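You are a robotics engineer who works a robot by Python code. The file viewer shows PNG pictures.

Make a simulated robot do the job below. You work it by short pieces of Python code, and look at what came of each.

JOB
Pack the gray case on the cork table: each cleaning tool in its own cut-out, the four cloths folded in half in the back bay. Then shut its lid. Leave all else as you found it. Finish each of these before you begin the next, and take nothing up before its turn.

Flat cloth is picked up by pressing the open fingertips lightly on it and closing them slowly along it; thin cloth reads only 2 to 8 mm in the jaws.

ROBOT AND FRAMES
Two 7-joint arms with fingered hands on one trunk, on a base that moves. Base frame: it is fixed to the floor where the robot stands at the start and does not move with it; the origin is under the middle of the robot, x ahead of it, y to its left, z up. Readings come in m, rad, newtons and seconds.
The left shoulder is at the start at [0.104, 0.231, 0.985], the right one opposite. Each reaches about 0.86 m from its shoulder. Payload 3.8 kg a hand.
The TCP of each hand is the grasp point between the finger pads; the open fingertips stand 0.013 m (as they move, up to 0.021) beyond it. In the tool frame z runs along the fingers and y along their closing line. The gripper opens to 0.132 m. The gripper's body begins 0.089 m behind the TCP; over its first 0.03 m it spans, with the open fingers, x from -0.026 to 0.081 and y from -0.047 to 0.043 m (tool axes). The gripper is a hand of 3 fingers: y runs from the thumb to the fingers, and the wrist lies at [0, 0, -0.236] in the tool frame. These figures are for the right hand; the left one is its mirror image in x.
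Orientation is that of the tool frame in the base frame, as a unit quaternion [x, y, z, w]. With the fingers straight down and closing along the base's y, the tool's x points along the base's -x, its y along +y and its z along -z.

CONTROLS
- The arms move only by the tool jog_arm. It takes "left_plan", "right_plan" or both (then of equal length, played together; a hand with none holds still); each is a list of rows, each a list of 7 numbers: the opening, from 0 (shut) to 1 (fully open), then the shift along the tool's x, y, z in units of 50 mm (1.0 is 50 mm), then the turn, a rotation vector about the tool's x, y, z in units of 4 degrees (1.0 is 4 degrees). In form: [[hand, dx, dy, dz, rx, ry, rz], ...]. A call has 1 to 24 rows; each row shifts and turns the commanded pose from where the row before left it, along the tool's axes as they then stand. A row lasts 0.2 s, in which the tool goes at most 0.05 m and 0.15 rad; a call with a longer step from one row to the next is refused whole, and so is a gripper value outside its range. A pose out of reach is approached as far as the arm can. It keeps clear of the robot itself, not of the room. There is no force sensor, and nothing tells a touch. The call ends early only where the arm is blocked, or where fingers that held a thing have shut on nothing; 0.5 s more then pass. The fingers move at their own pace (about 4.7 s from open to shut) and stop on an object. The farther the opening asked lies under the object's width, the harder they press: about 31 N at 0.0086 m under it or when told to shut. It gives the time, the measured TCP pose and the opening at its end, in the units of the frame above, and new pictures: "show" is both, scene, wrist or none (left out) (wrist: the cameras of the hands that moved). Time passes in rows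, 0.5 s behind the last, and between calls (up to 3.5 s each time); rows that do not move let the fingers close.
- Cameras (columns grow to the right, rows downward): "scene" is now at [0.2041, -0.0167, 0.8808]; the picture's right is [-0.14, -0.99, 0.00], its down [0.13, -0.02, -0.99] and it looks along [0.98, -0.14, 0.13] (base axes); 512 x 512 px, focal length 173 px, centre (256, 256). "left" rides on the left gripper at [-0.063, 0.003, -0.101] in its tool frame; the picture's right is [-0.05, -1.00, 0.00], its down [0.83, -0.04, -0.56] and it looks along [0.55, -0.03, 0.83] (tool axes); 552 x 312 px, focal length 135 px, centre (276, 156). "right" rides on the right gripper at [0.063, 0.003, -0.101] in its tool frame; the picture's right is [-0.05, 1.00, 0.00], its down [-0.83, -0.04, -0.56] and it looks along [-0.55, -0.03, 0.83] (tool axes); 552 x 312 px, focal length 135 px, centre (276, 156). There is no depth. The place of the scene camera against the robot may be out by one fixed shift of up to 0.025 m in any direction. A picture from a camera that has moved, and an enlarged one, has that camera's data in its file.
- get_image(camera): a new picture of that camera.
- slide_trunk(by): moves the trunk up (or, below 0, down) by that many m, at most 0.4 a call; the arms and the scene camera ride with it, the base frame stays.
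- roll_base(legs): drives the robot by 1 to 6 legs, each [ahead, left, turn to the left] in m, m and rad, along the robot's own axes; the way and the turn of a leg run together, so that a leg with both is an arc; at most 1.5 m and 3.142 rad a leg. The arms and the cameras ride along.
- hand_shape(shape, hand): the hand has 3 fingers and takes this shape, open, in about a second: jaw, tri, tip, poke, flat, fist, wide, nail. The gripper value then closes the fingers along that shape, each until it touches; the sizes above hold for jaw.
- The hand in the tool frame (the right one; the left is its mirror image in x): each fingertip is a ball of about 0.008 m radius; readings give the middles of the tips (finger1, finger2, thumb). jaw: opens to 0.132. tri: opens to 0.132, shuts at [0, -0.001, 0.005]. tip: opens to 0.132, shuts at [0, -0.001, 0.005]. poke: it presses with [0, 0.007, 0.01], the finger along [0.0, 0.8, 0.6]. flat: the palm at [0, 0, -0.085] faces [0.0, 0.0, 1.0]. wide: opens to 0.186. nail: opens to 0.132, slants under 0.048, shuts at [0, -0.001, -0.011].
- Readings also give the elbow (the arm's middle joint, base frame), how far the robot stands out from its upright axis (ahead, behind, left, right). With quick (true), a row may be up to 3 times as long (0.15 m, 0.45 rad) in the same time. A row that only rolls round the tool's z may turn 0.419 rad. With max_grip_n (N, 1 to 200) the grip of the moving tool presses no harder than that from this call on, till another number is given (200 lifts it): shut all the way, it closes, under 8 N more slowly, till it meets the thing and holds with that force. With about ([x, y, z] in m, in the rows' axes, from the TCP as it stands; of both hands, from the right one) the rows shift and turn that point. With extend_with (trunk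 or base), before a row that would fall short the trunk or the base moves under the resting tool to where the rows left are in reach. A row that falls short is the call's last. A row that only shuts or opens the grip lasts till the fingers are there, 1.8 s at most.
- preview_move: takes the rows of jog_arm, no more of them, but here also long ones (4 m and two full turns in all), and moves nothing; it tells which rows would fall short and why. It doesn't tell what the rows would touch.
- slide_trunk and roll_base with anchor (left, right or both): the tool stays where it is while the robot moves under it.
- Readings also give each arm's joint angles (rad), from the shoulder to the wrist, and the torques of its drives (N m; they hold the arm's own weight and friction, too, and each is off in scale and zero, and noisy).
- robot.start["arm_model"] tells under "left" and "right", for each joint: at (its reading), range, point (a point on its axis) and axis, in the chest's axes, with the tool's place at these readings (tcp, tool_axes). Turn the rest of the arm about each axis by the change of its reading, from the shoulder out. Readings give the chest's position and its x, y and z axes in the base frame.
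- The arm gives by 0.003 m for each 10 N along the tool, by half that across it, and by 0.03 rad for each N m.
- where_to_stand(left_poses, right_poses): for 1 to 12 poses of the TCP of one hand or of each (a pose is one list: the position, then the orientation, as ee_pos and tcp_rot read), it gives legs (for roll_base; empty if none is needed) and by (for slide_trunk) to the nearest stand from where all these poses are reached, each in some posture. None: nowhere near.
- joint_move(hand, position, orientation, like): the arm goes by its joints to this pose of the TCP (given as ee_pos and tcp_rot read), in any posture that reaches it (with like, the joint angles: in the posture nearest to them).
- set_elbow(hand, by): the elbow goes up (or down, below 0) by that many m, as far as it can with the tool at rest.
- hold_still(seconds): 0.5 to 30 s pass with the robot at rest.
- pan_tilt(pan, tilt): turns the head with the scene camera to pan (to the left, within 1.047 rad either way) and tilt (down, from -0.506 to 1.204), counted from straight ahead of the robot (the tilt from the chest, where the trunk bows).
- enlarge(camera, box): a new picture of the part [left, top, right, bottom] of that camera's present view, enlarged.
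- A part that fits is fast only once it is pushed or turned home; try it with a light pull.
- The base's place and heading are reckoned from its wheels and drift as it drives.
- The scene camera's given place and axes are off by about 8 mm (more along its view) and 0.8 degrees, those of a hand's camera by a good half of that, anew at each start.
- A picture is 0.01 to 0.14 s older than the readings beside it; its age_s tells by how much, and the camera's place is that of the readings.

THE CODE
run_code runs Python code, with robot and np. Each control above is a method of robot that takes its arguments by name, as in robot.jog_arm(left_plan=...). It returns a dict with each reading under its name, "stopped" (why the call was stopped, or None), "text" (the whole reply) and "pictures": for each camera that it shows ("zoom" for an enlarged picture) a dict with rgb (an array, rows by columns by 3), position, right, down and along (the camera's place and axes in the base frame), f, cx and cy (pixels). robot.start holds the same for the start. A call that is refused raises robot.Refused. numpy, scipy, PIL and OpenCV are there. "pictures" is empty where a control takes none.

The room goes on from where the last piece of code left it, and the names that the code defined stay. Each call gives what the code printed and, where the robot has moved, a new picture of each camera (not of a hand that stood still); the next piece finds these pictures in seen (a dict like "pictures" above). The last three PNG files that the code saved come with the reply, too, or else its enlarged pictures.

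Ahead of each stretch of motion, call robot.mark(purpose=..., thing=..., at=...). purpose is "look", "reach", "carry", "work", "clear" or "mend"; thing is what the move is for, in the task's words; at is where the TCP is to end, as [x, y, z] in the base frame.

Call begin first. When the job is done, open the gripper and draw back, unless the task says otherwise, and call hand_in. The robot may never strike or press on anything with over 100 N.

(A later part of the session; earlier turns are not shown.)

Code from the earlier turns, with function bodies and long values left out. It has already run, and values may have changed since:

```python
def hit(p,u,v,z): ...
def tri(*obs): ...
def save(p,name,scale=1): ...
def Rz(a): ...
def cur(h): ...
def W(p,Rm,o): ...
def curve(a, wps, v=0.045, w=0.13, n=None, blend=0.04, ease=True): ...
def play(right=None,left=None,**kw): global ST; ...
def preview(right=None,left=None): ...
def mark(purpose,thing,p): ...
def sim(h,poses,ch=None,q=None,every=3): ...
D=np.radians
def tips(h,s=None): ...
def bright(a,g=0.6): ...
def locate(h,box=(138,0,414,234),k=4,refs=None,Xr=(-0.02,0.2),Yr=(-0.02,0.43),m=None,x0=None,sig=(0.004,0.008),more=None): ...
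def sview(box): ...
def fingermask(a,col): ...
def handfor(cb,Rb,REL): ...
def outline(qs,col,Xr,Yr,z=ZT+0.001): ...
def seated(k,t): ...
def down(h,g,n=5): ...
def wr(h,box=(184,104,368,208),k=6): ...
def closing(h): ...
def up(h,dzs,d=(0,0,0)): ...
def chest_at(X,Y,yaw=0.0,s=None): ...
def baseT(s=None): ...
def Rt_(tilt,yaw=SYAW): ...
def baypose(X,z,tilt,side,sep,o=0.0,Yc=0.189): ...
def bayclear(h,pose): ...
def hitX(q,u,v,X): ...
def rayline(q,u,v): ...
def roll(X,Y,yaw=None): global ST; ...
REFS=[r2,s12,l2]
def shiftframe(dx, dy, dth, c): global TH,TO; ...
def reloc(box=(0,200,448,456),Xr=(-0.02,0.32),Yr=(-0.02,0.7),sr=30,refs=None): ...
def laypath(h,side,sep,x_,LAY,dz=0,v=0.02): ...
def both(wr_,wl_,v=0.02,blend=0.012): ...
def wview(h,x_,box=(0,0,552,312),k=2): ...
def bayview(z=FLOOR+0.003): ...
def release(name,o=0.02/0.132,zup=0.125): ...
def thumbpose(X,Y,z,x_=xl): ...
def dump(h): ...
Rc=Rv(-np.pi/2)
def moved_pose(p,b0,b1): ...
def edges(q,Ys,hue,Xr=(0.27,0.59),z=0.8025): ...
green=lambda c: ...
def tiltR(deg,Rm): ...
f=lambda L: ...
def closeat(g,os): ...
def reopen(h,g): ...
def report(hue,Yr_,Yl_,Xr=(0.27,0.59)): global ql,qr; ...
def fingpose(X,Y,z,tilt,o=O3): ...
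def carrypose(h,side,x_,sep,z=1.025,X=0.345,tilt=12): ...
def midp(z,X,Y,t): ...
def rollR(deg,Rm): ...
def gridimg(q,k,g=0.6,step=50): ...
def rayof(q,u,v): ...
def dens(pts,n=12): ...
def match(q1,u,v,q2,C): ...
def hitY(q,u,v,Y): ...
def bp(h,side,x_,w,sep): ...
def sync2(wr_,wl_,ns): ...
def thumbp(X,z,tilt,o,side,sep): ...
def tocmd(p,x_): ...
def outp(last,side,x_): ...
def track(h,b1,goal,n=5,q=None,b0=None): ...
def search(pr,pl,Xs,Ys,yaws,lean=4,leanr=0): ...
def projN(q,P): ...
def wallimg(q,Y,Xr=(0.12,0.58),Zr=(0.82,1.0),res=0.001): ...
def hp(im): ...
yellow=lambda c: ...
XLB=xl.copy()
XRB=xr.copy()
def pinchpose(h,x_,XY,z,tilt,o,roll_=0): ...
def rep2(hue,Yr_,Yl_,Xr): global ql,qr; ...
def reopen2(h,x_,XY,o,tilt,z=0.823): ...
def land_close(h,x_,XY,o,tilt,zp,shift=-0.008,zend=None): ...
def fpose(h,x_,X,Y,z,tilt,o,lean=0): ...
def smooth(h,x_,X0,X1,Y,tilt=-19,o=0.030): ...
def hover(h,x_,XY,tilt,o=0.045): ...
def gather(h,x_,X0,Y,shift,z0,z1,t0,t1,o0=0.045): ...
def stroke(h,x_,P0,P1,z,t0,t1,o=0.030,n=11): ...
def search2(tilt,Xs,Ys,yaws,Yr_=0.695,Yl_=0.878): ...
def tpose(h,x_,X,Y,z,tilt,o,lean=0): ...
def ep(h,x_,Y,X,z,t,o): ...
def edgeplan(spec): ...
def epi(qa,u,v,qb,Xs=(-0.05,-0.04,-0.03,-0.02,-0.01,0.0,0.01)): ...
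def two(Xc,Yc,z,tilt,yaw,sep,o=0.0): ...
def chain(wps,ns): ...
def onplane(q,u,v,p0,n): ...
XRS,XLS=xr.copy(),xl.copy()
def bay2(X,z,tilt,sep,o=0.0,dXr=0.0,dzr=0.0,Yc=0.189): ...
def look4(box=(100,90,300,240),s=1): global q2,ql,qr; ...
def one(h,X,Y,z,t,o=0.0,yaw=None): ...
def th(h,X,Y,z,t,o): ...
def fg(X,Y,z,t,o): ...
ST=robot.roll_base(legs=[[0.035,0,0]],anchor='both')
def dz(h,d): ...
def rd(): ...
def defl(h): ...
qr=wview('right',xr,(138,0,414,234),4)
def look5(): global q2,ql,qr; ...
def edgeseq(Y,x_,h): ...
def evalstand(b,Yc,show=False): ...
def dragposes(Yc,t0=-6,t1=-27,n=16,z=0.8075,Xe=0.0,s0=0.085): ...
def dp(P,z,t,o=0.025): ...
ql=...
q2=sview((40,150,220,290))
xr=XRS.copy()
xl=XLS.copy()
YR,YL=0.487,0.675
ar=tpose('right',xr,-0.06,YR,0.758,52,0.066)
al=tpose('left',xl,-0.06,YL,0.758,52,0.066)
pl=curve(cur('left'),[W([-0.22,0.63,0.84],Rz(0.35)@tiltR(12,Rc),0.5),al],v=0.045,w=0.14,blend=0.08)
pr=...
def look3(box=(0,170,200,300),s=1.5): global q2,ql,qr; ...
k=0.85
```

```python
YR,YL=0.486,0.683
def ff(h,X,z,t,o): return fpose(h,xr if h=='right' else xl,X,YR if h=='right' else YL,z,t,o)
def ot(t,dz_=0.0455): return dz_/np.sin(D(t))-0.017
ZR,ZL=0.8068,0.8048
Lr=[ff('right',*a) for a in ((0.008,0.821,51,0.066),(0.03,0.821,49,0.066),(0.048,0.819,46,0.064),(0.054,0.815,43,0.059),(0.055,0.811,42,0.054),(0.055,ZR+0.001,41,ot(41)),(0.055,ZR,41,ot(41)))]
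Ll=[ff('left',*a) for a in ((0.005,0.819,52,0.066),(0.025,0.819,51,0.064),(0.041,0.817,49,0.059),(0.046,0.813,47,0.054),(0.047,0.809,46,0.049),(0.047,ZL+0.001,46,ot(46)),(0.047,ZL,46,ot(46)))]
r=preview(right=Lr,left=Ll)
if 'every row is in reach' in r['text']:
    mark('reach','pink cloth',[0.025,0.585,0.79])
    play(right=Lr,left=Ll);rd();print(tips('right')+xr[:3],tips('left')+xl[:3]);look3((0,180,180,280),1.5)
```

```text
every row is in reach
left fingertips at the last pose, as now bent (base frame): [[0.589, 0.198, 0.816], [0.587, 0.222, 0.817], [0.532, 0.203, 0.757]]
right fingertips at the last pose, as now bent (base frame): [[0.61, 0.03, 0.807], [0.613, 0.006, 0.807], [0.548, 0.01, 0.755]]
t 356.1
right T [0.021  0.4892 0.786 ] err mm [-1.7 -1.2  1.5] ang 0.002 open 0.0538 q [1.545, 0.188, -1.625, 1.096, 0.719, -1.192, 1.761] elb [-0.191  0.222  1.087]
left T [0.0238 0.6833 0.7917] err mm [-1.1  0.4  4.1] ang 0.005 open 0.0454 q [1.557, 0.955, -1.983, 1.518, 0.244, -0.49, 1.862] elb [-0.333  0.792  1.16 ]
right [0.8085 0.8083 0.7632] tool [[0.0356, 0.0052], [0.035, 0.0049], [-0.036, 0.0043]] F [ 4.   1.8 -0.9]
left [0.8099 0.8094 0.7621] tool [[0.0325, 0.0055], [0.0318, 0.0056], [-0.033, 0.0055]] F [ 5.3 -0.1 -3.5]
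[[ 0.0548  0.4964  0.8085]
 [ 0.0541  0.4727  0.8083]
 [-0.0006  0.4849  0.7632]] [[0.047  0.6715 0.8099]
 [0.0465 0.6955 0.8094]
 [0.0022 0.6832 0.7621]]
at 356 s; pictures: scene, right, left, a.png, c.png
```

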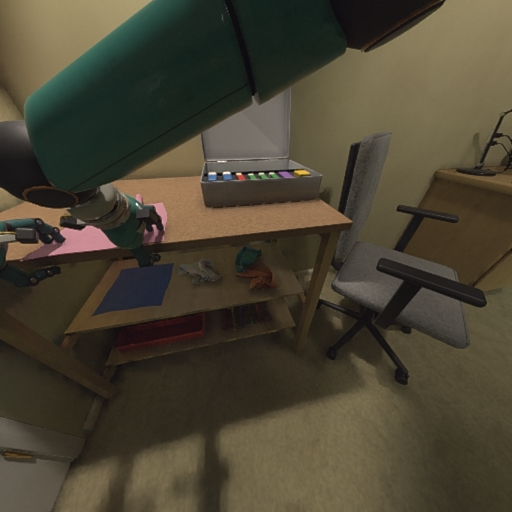

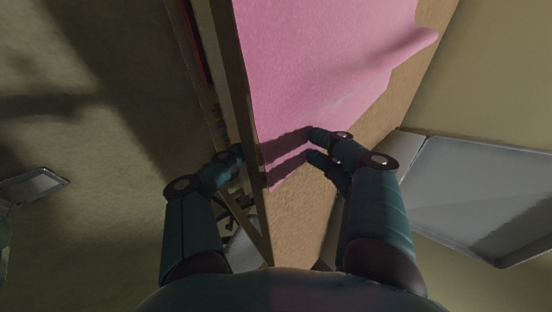

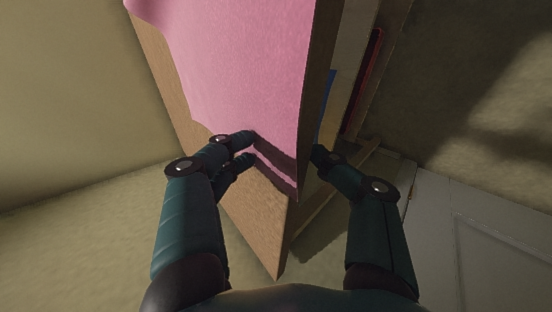

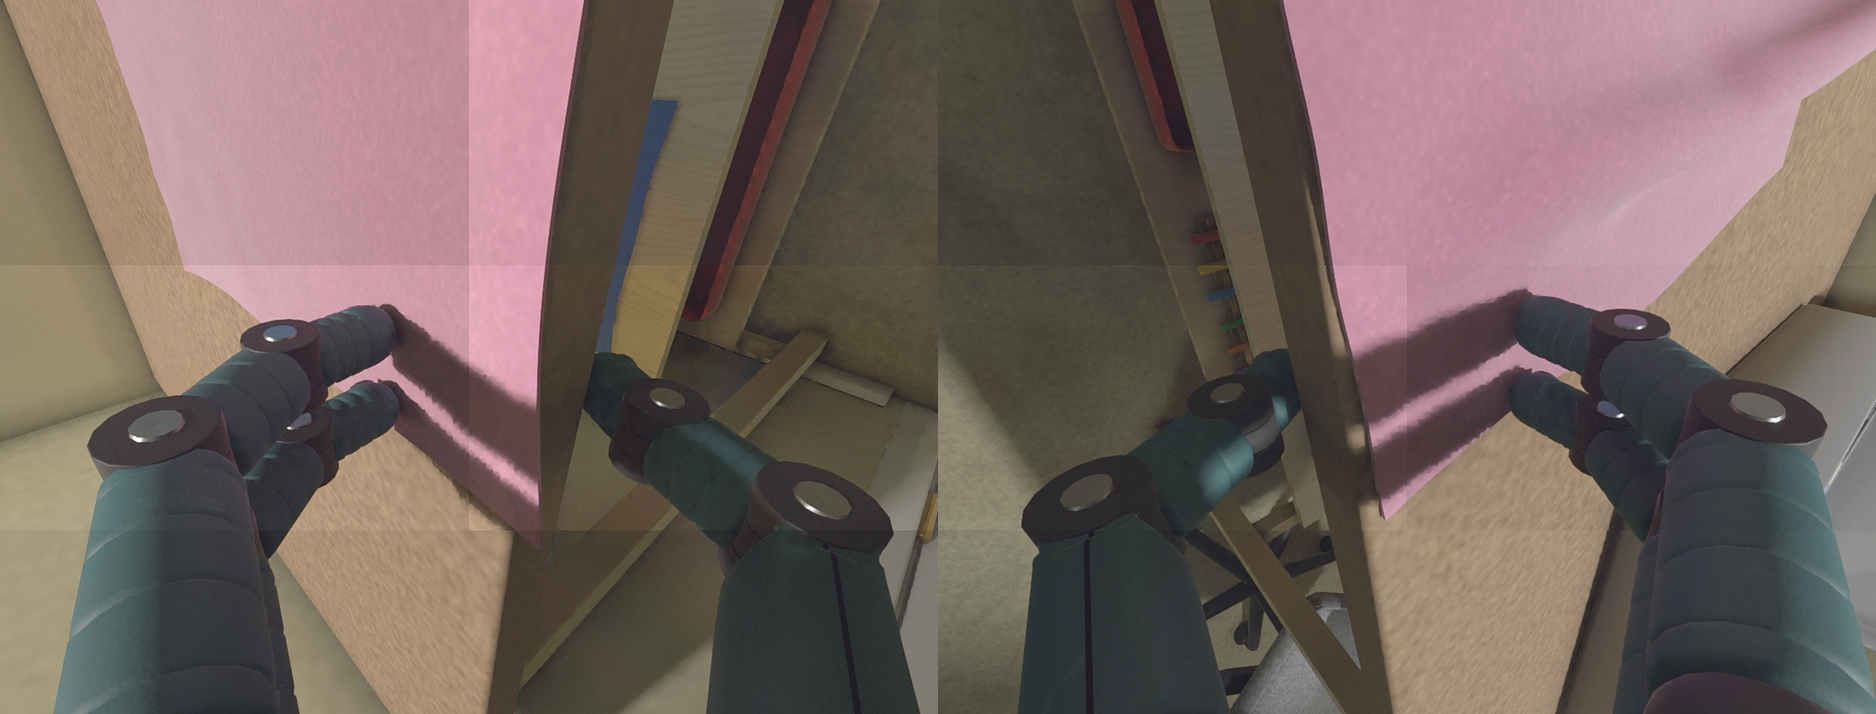

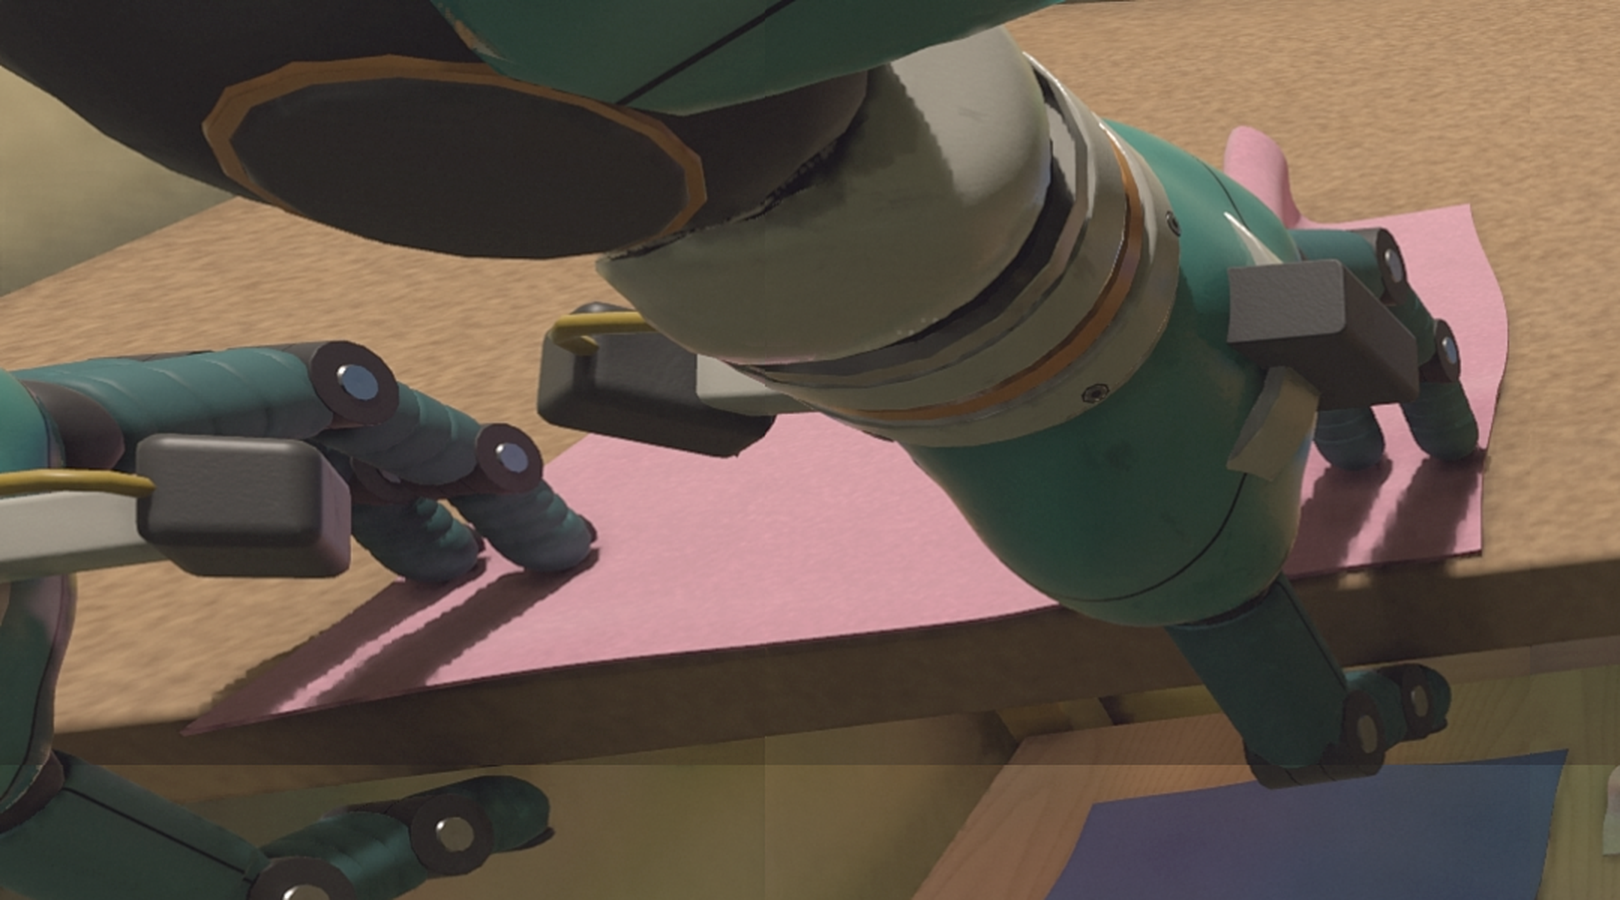

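```python
ZR,ZL=0.8048,0.8043
Lr=[ff('right',X,ZR,t,ot(t,0.043)) for X,t in ((0.055,41.5),(0.053,43),(0.048,46),(0.042,49.5),(0.035,53),(0.028,56.5),(0.021,59.5),(0.015,61),(0.010,61),(0.008,61))]
Ll=[ff('left',X,ZL,t,ot(t,0.0435)) for X,t in ((0.047,46),(0.045,47),(0.041,49.5),(0.036,52),(0.030,55),(0.024,58),(0.018,60),(0.013,61),(0.009,61),(0.007,61))]
mark('work','pink cloth',[-0.012,0.585,0.787])
play(right=Lr,left=Ll);print(tips('right')+xr[:3],tips('left')+xl[:3]);look3((0,180,180,280),1.5)
```

```text
t 358.6
right T [-0.0109  0.4882  0.7853] err mm [ 0.3 -2.2  2.7] ang 0.006 open 0.0285 q [1.501, 0.108, -1.808, 1.227, 0.34, -1.426, 2.129] elb [-0.206  0.237  1.062]
left T [-0.0069  0.6823  0.791 ] err mm [-0.8 -0.5  3.8] ang 0.007 open 0.0326 q [1.23, 1.045, -1.7, 1.665, -0.332, -0.717, 2.073] elb [-0.388  0.826  1.098]
[[ 0.0102  0.4952  0.8083]
 [ 0.0092  0.4711  0.8073]
 [-0.0151  0.4843  0.7703]] [[ 0.0082  0.6703  0.8097]
 [ 0.0078  0.6946  0.8091]
 [-0.018   0.682   0.7659]]
at 359 s; pictures: scene, right, left, a.png, c.png
```

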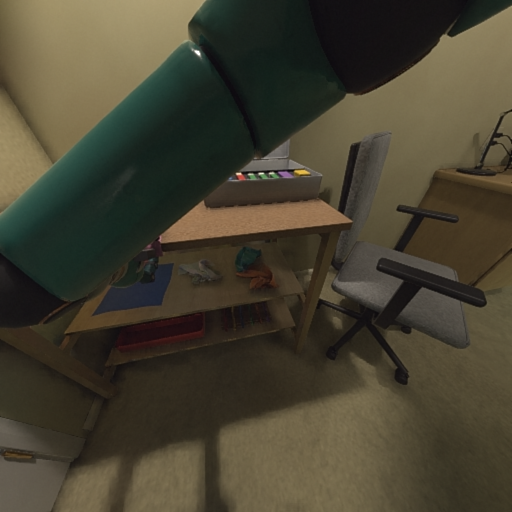

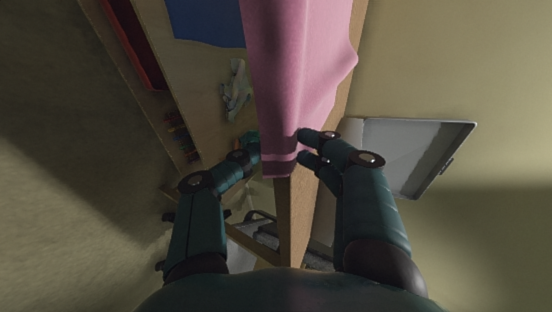

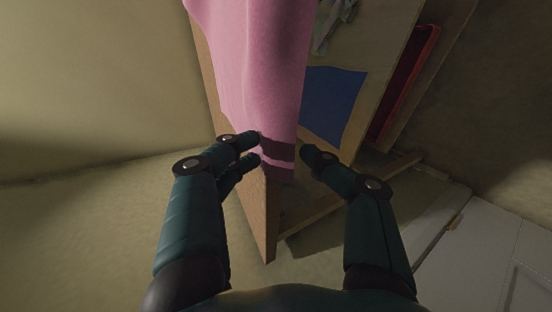

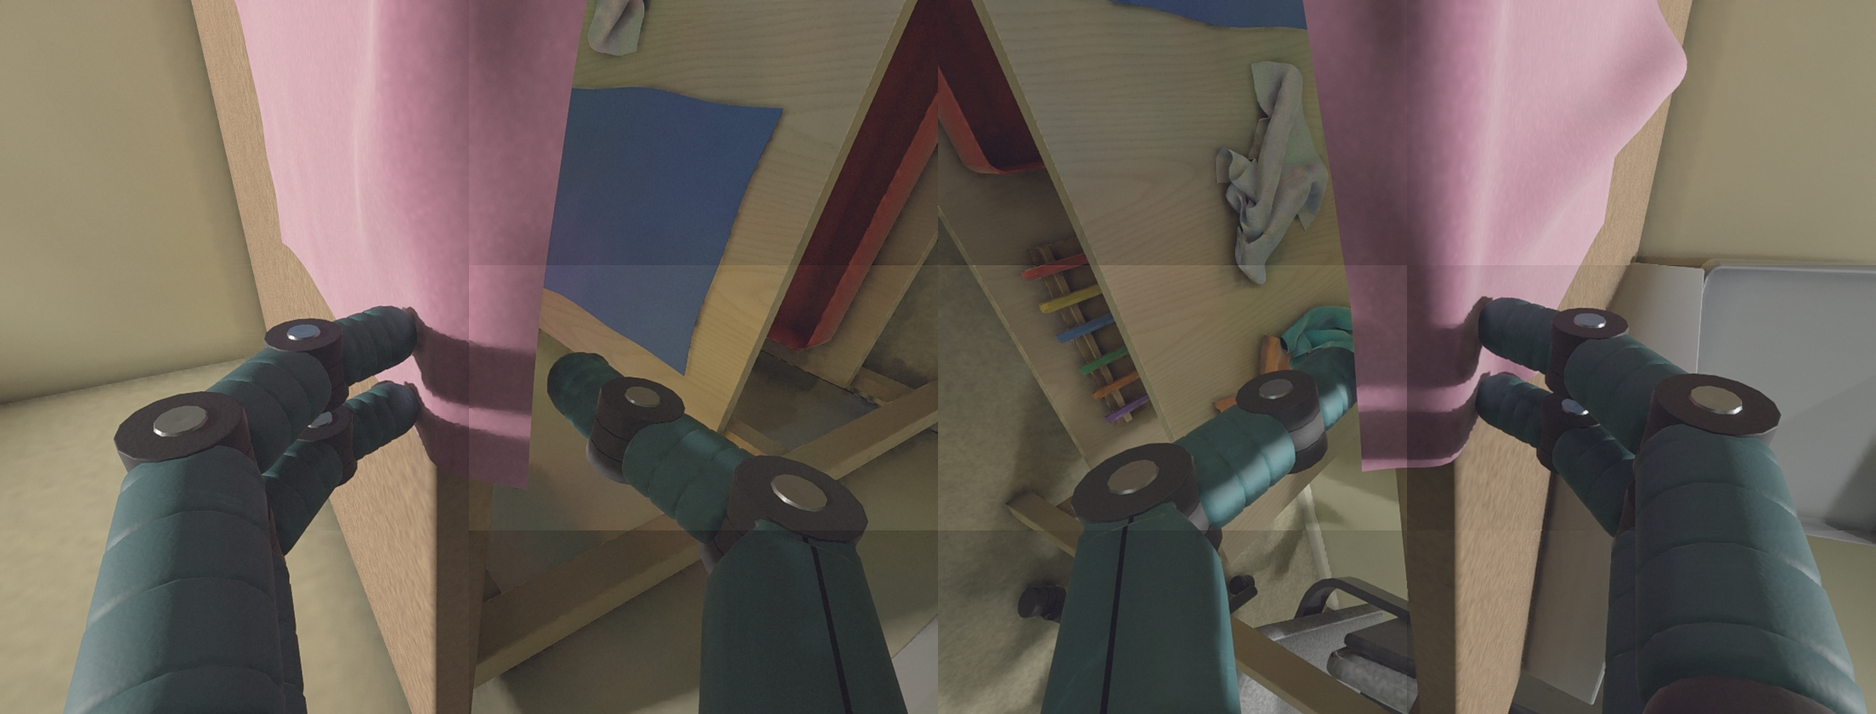

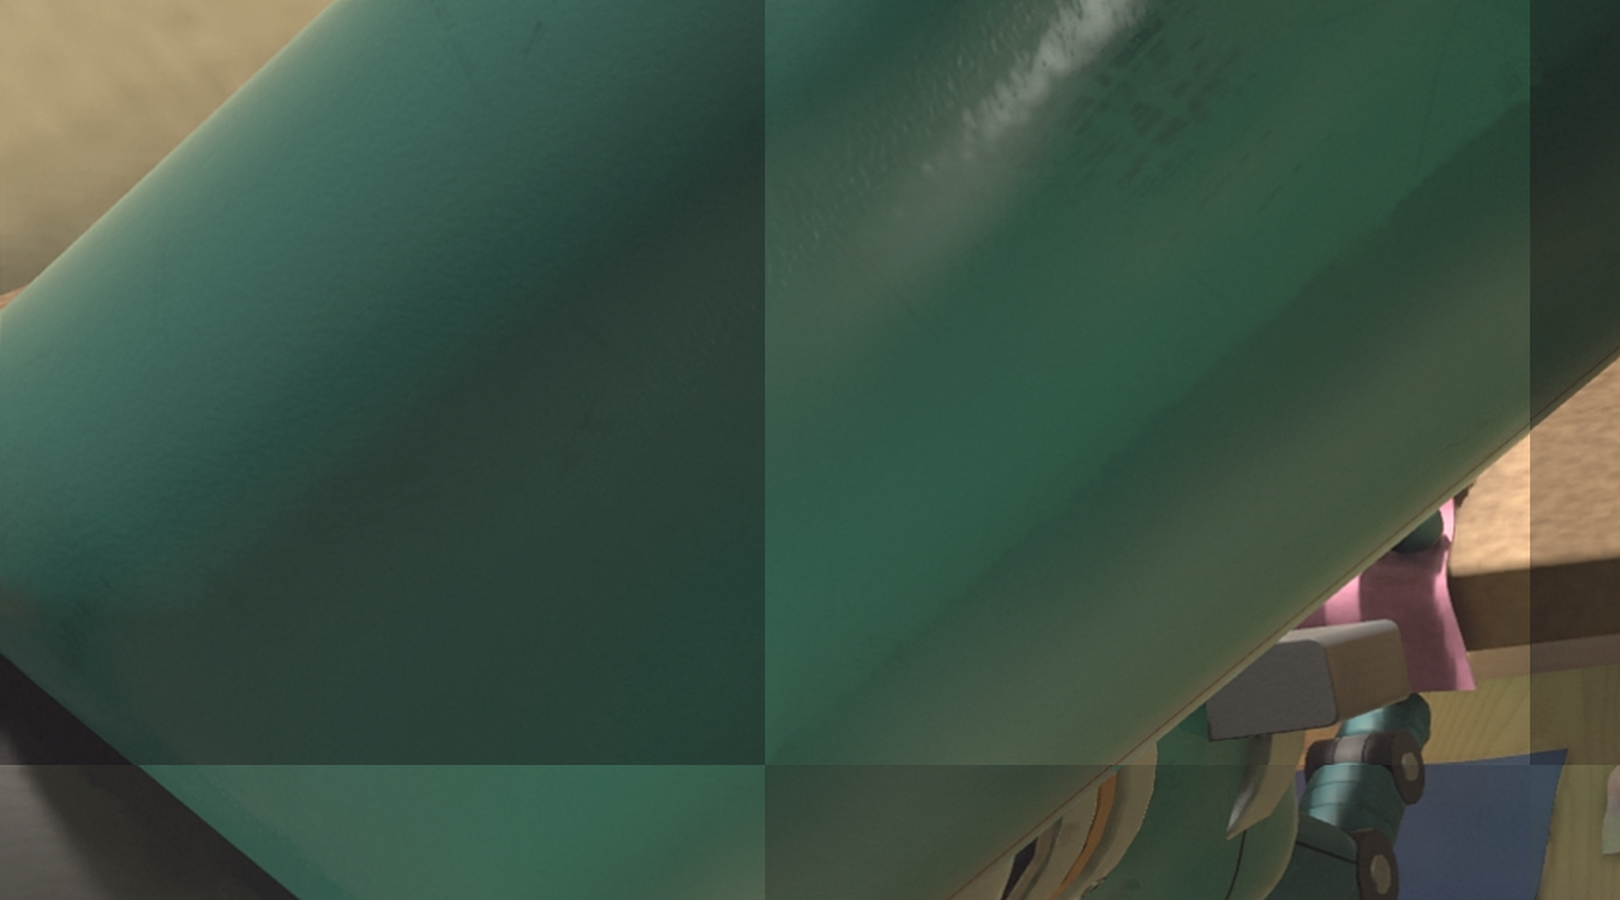

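```python
k=0.85
print('rc',tri((q2,1474/1.5,689/1.5),(qr,(1362-938)/k,471/k)))
for X in (-0.015,-0.02,-0.025,-0.03):
    print(X,'R',[hitX(qr,(u-938)/k,v/k,X).round(4) for u,v in ((1362,471),(1356,360))],'L',[hitX(ql,u/k,v/k,X).round(4) for u,v in ((527,488),(535,370))])
# the edge in the middle is seen by both hand cameras
for X in (-0.015,-0.025,-0.035): print(X,hitX(qr,(1303-938)/k,3/k,X).round(4),hitX(ql,586/k,3/k,X).round(4))
a=wview('left',xl,(138,0,414,120),4);b=wview('right',xr,(138,0,414,120),4)
save(bright(np.hstack([a['rgb'],b['rgb']]),0.7),'a.png',0.85)
```

```text
rc (array([-0.024 ,  0.4593,  0.7797]), [0.00047765283226134313, 0.0004776528322614067])
-0.015 R [array([-0.015 ,  0.4484,  0.7715]), array([-0.015 ,  0.4897,  0.7756])] L [array([-0.015 ,  0.7208,  0.7743]), array([-0.015 ,  0.6765,  0.7782])]
-0.02 R [array([-0.02  ,  0.4543,  0.7757]), array([-0.02  ,  0.4932,  0.7796])] L [array([-0.02  ,  0.7143,  0.7787]), array([-0.02  ,  0.6728,  0.7823])]
-0.025 R [array([-0.025 ,  0.4603,  0.7799]), array([-0.025 ,  0.4967,  0.7836])] L [array([-0.025 ,  0.7077,  0.783 ]), array([-0.025 ,  0.669 ,  0.7863])]
-0.03 R [array([-0.03  ,  0.4662,  0.7841]), array([-0.03  ,  0.5002,  0.7875])] L [array([-0.03  ,  0.7012,  0.7873]), array([-0.03  ,  0.6652,  0.7904])]
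-0.015 [-0.015   0.5621  0.7755] [-0.015   0.6042  0.779 ]
-0.025 [-0.025   0.5605  0.7835] [-0.025   0.6058  0.787 ]
-0.035 [-0.035   0.5589  0.7914] [-0.035   0.6073  0.7951]
at 359 s; pictures: a.png
```

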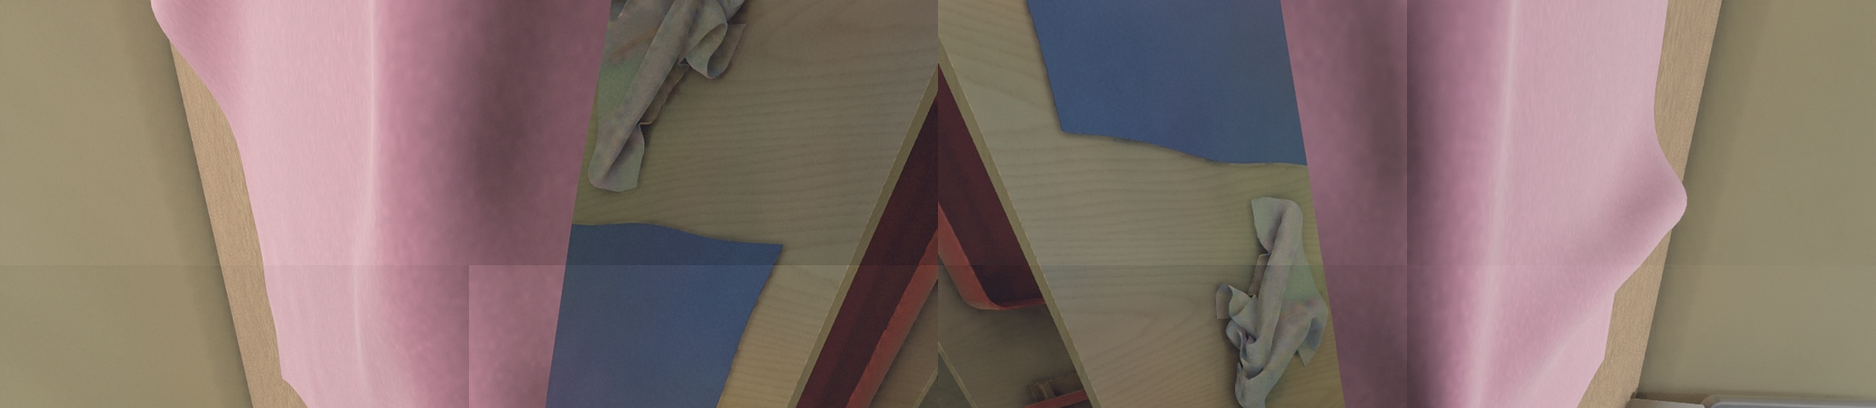

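```python
Lr=[ff('right',0.005,ZR,64,0.029)]+[tpose('right',xr,X,YR+0.001,z-0.001,t,o) for X,z,t,o in ((-0.0135,0.773,64,0.029),(-0.012,0.781,63,0.029),(-0.012,0.790,61,0.027),(-0.0115,0.798,59,0.023),(-0.011,0.802,58,0.020))]
Ll=[ff('left',0.004,ZL,64,0.031)]+[tpose('left',xl,X,YL,z-0.0025,t,o) for X,z,t,o in ((-0.0145,0.771,64,0.031),(-0.012,0.780,63,0.030),(-0.0115,0.790,61,0.027),(-0.011,0.798,59,0.023),(-0.0105,0.802,58,0.020))]
mark('reach','pink cloth',[-0.003,0.585,0.82])
play(right=Lr,left=Ll);print(tips('right')+xr[:3],tips('left')+xl[:3]);look3((0,180,180,280),1.5)
```

```text
t 361.3
right T [-0.009   0.49    0.8163] err mm [-1.5 -1.5  0.7] ang 0.002 open 0.0205 q [1.567, 0.168, -1.752, 1.319, 0.438, -1.436, 2.072] elb [-0.193  0.229  1.089]
left T [-0.0022  0.6824  0.8214] err mm [-1.5 -0.5  1.9] ang 0.003 open 0.0202 q [1.349, 1.096, -1.747, 1.73, -0.143, -0.686, 1.979] elb [-0.382  0.831  1.133]
[[ 0.008   0.4974  0.8325]
 [ 0.0079  0.474   0.8321]
 [-0.0127  0.4865  0.8016]] [[ 0.0086  0.6704  0.8327]
 [ 0.0072  0.6949  0.8322]
 [-0.0118  0.6823  0.8014]]
at 361 s; pictures: scene, right, left, a.png, c.png
```

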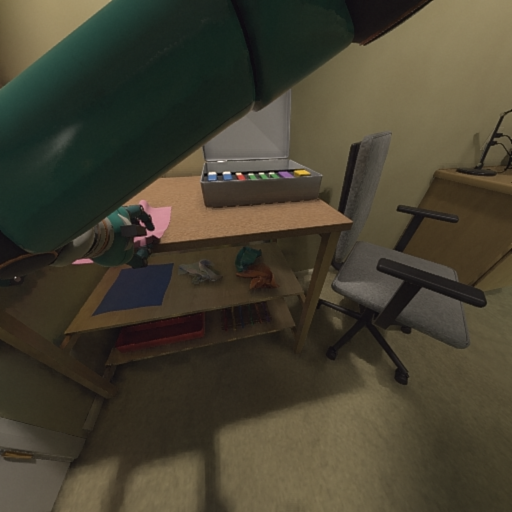

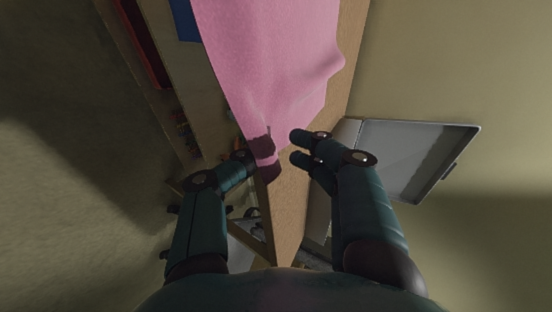

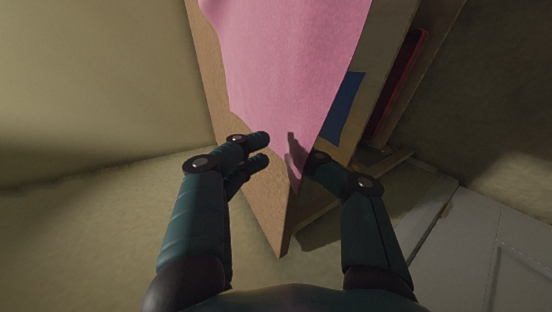

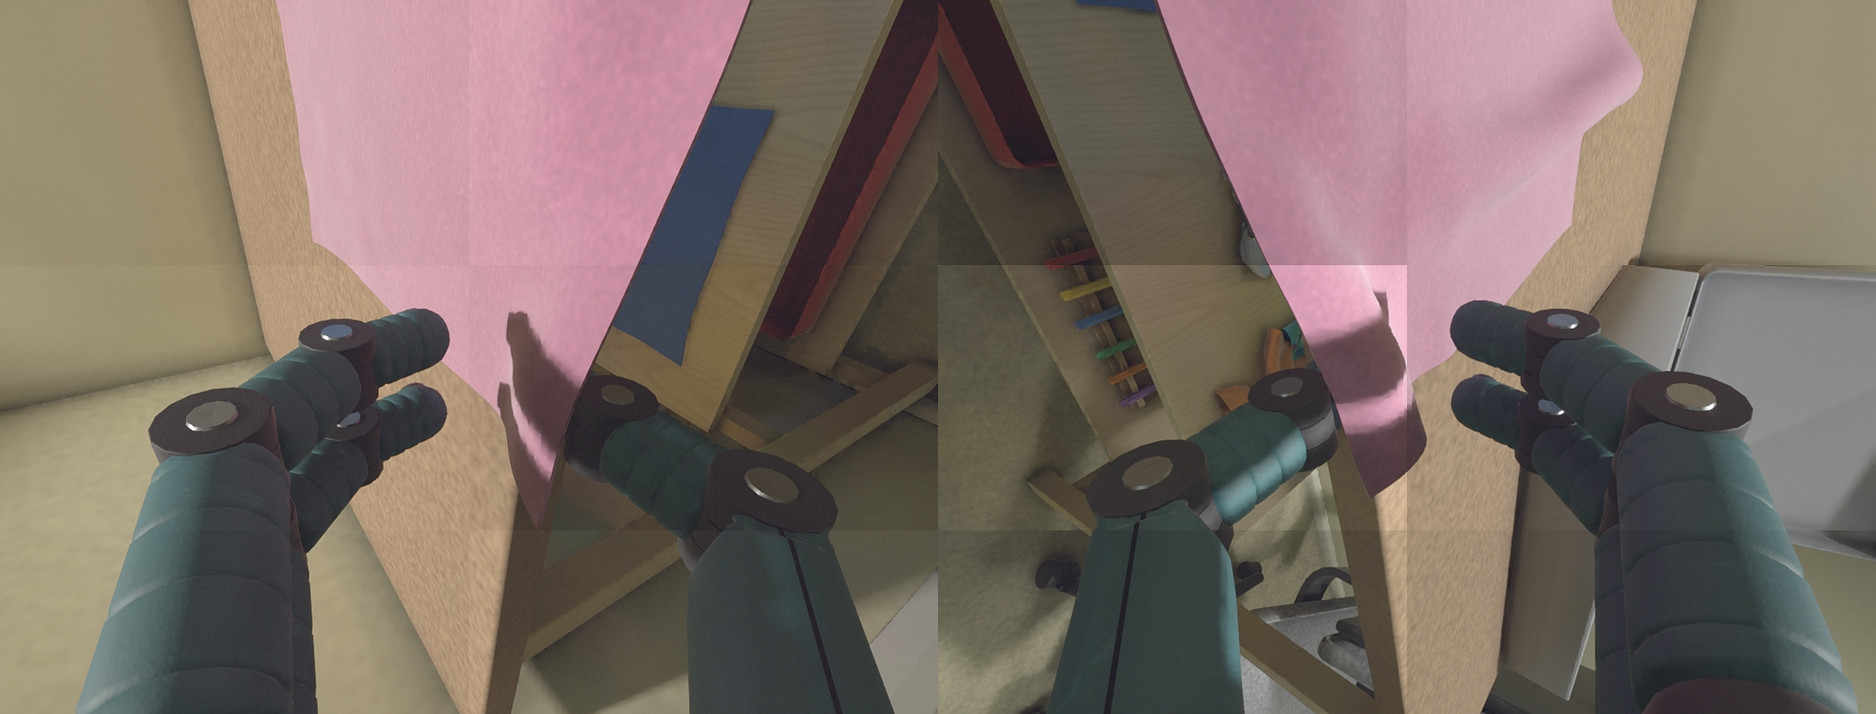

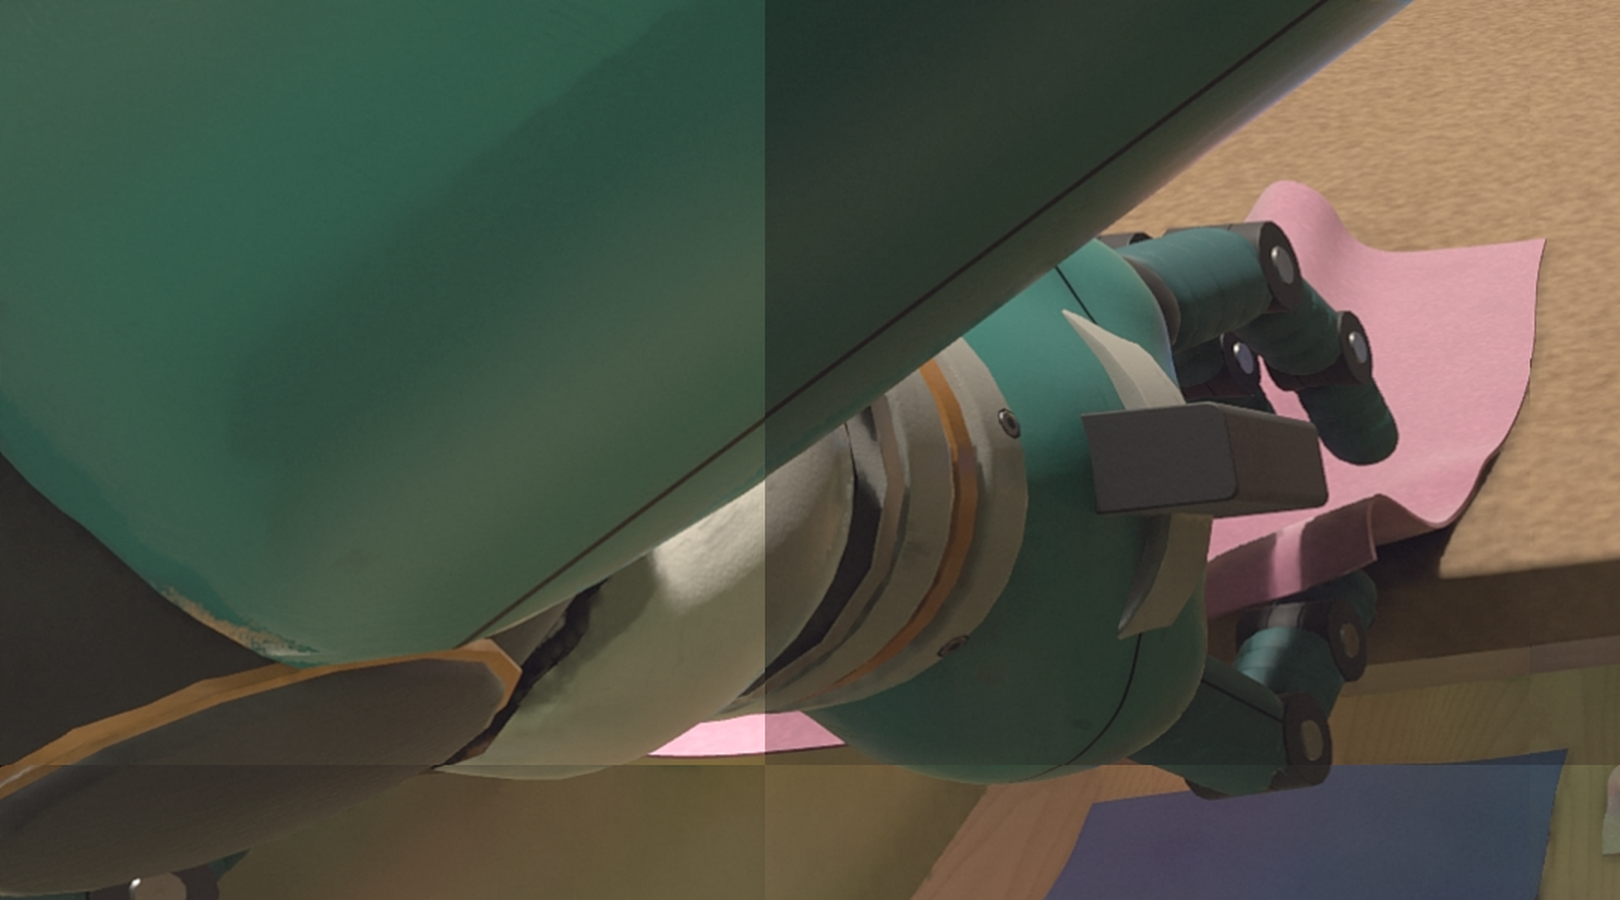

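```python
cr,cl=cur('right'),cur('left')
mark('work','pink cloth',[-0.003,0.585,0.82])
play(right=[W(cr[0]+[0,0.001,0],cr[1],0)]+[W(cr[0]+[0,0.001,0],cr[1],0)]*2,left=[W(cl[0],cl[1],0)]*3);print(ST['right_fingertips'],ST['left_fingertips']);look3((0,180,180,280),1.5)
```

```text
t 362.4
right T [-0.0098  0.4913  0.8162] err mm [-2.3 -1.1  0.6] ang 0.002 open 0.001 q [1.567, 0.164, -1.752, 1.318, 0.438, -1.436, 2.07] elb [-0.194  0.23   1.089]
left T [-0.002   0.6825  0.8224] err mm [-1.2 -0.3  2.9] ang 0.005 open 0.0067 q [1.349, 1.096, -1.747, 1.731, -0.143, -0.686, 1.977] elb [-0.382  0.831  1.133]
[[0.0121, 0.006, 0.0062], [-0.012, 0.0063, 0.0049], [-0.0005, -0.0137, 0.0053]] [[-0.0113, 0.0085, 0.0049], [0.0121, 0.0092, 0.0045], [0.0004, -0.0139, 0.0039]]
at 363 s; pictures: scene, right, left, a.png, c.png
```

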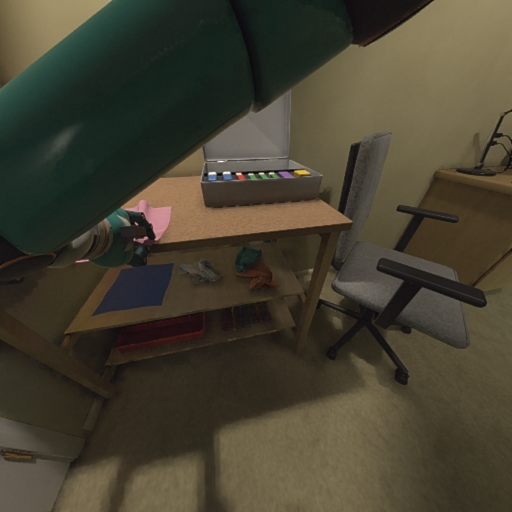

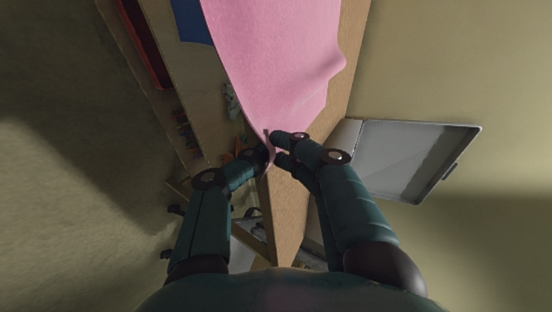

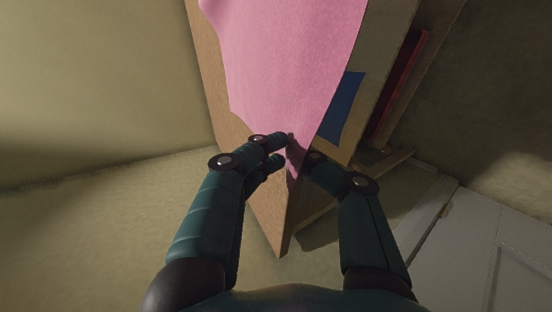

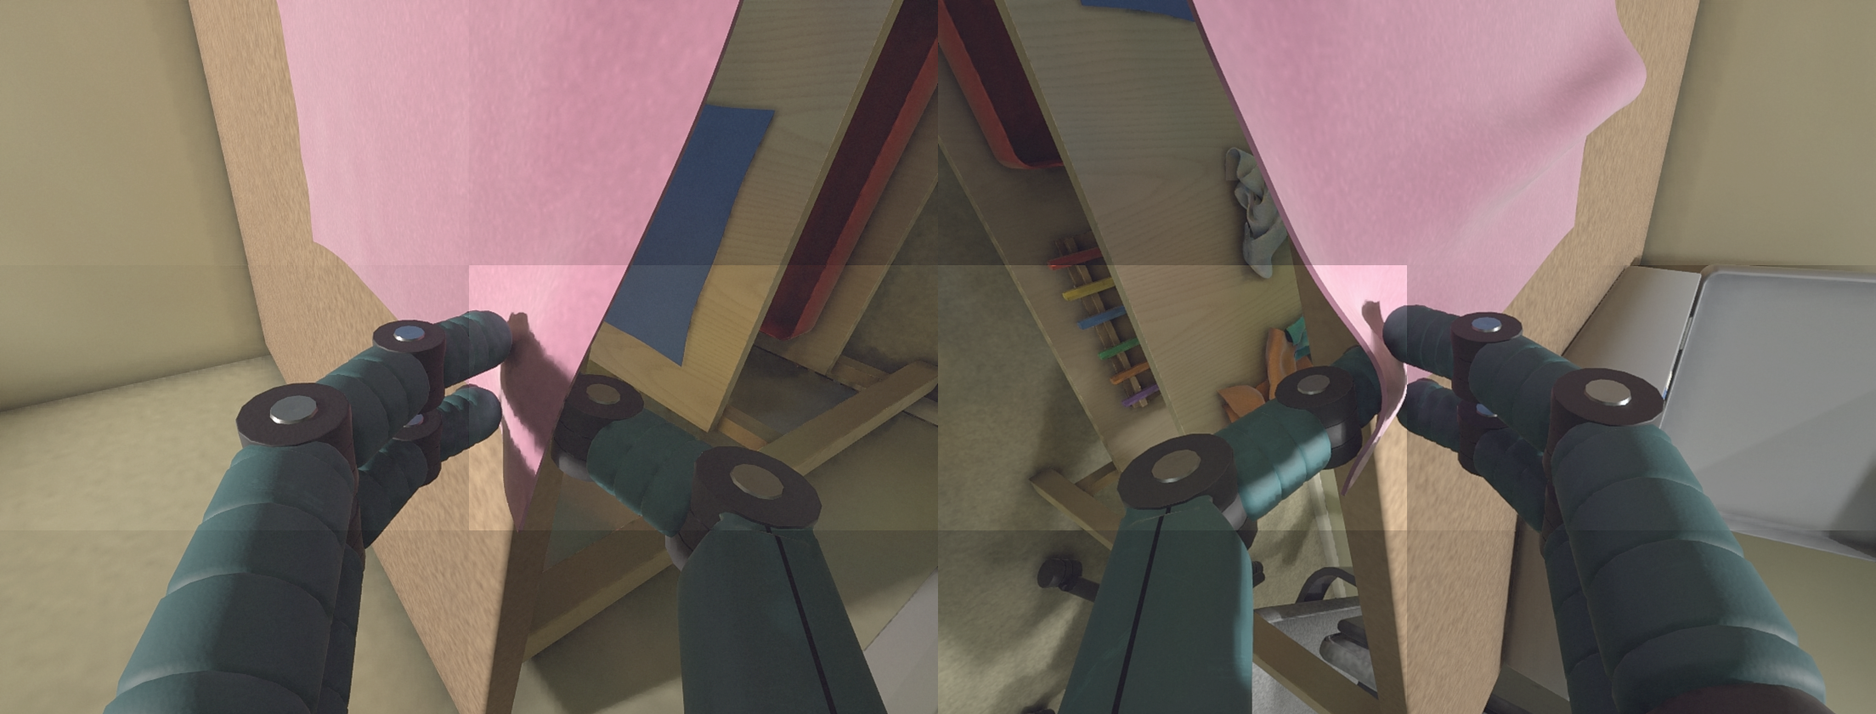

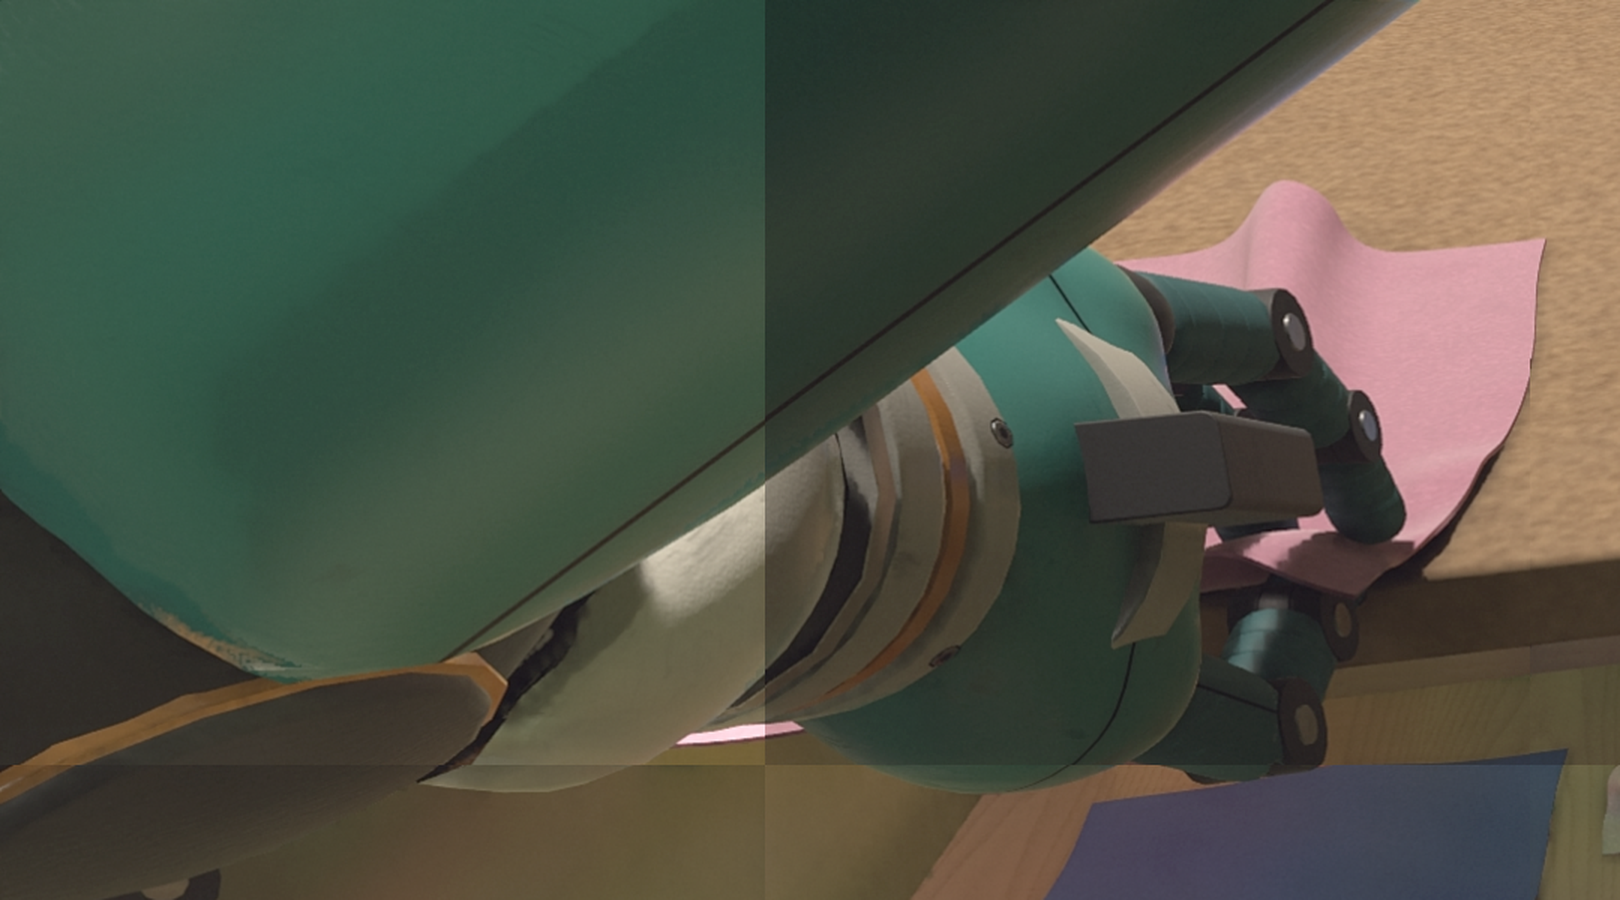

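```python
cr,cl=cur('right'),cur('left')
ds=[(-0.001,0.002),(-0.0015,0.004),(-0.0015,0.005),(-0.0015,0.006),(-0.0015,0.007),(-0.0015,0.007),(-0.0015,0.007)]
play(right=[W(cr[0]+[a,0,b],cr[1],0) for a,b in ds],left=[W(cl[0]+[a,0,b],cl[1],0) for a,b in ds]);print(ST['right_fingertips'],ST['left_fingertips']);look3((0,180,180,280),1.5)
```

```text
t 364.8
right T [-0.0104  0.4907  0.8218] err mm [-1.4 -1.8 -0.8] ang 0.002 open 0.0 q [1.574, 0.173, -1.744, 1.335, 0.442, -1.449, 2.066] elb [-0.192  0.228  1.092]
left T [-0.0037  0.6817  0.8286] err mm [-1.4 -1.1  2.1] ang 0.004 open 0.0 q [1.36, 1.11, -1.749, 1.754, -0.127, -0.693, 1.967] elb [-0.384  0.833  1.137]
[[0.0115, 0.0006, 0.0055], [-0.0124, 0.0009, 0.0033], [-0.0001, -0.0089, 0.0019]] [[-0.0119, -0.0009, 0.004], [0.0119, 0.0008, 0.0049], [0.0, -0.0077, 0.0013]]
at 365 s; pictures: scene, right, left, a.png, c.png
```

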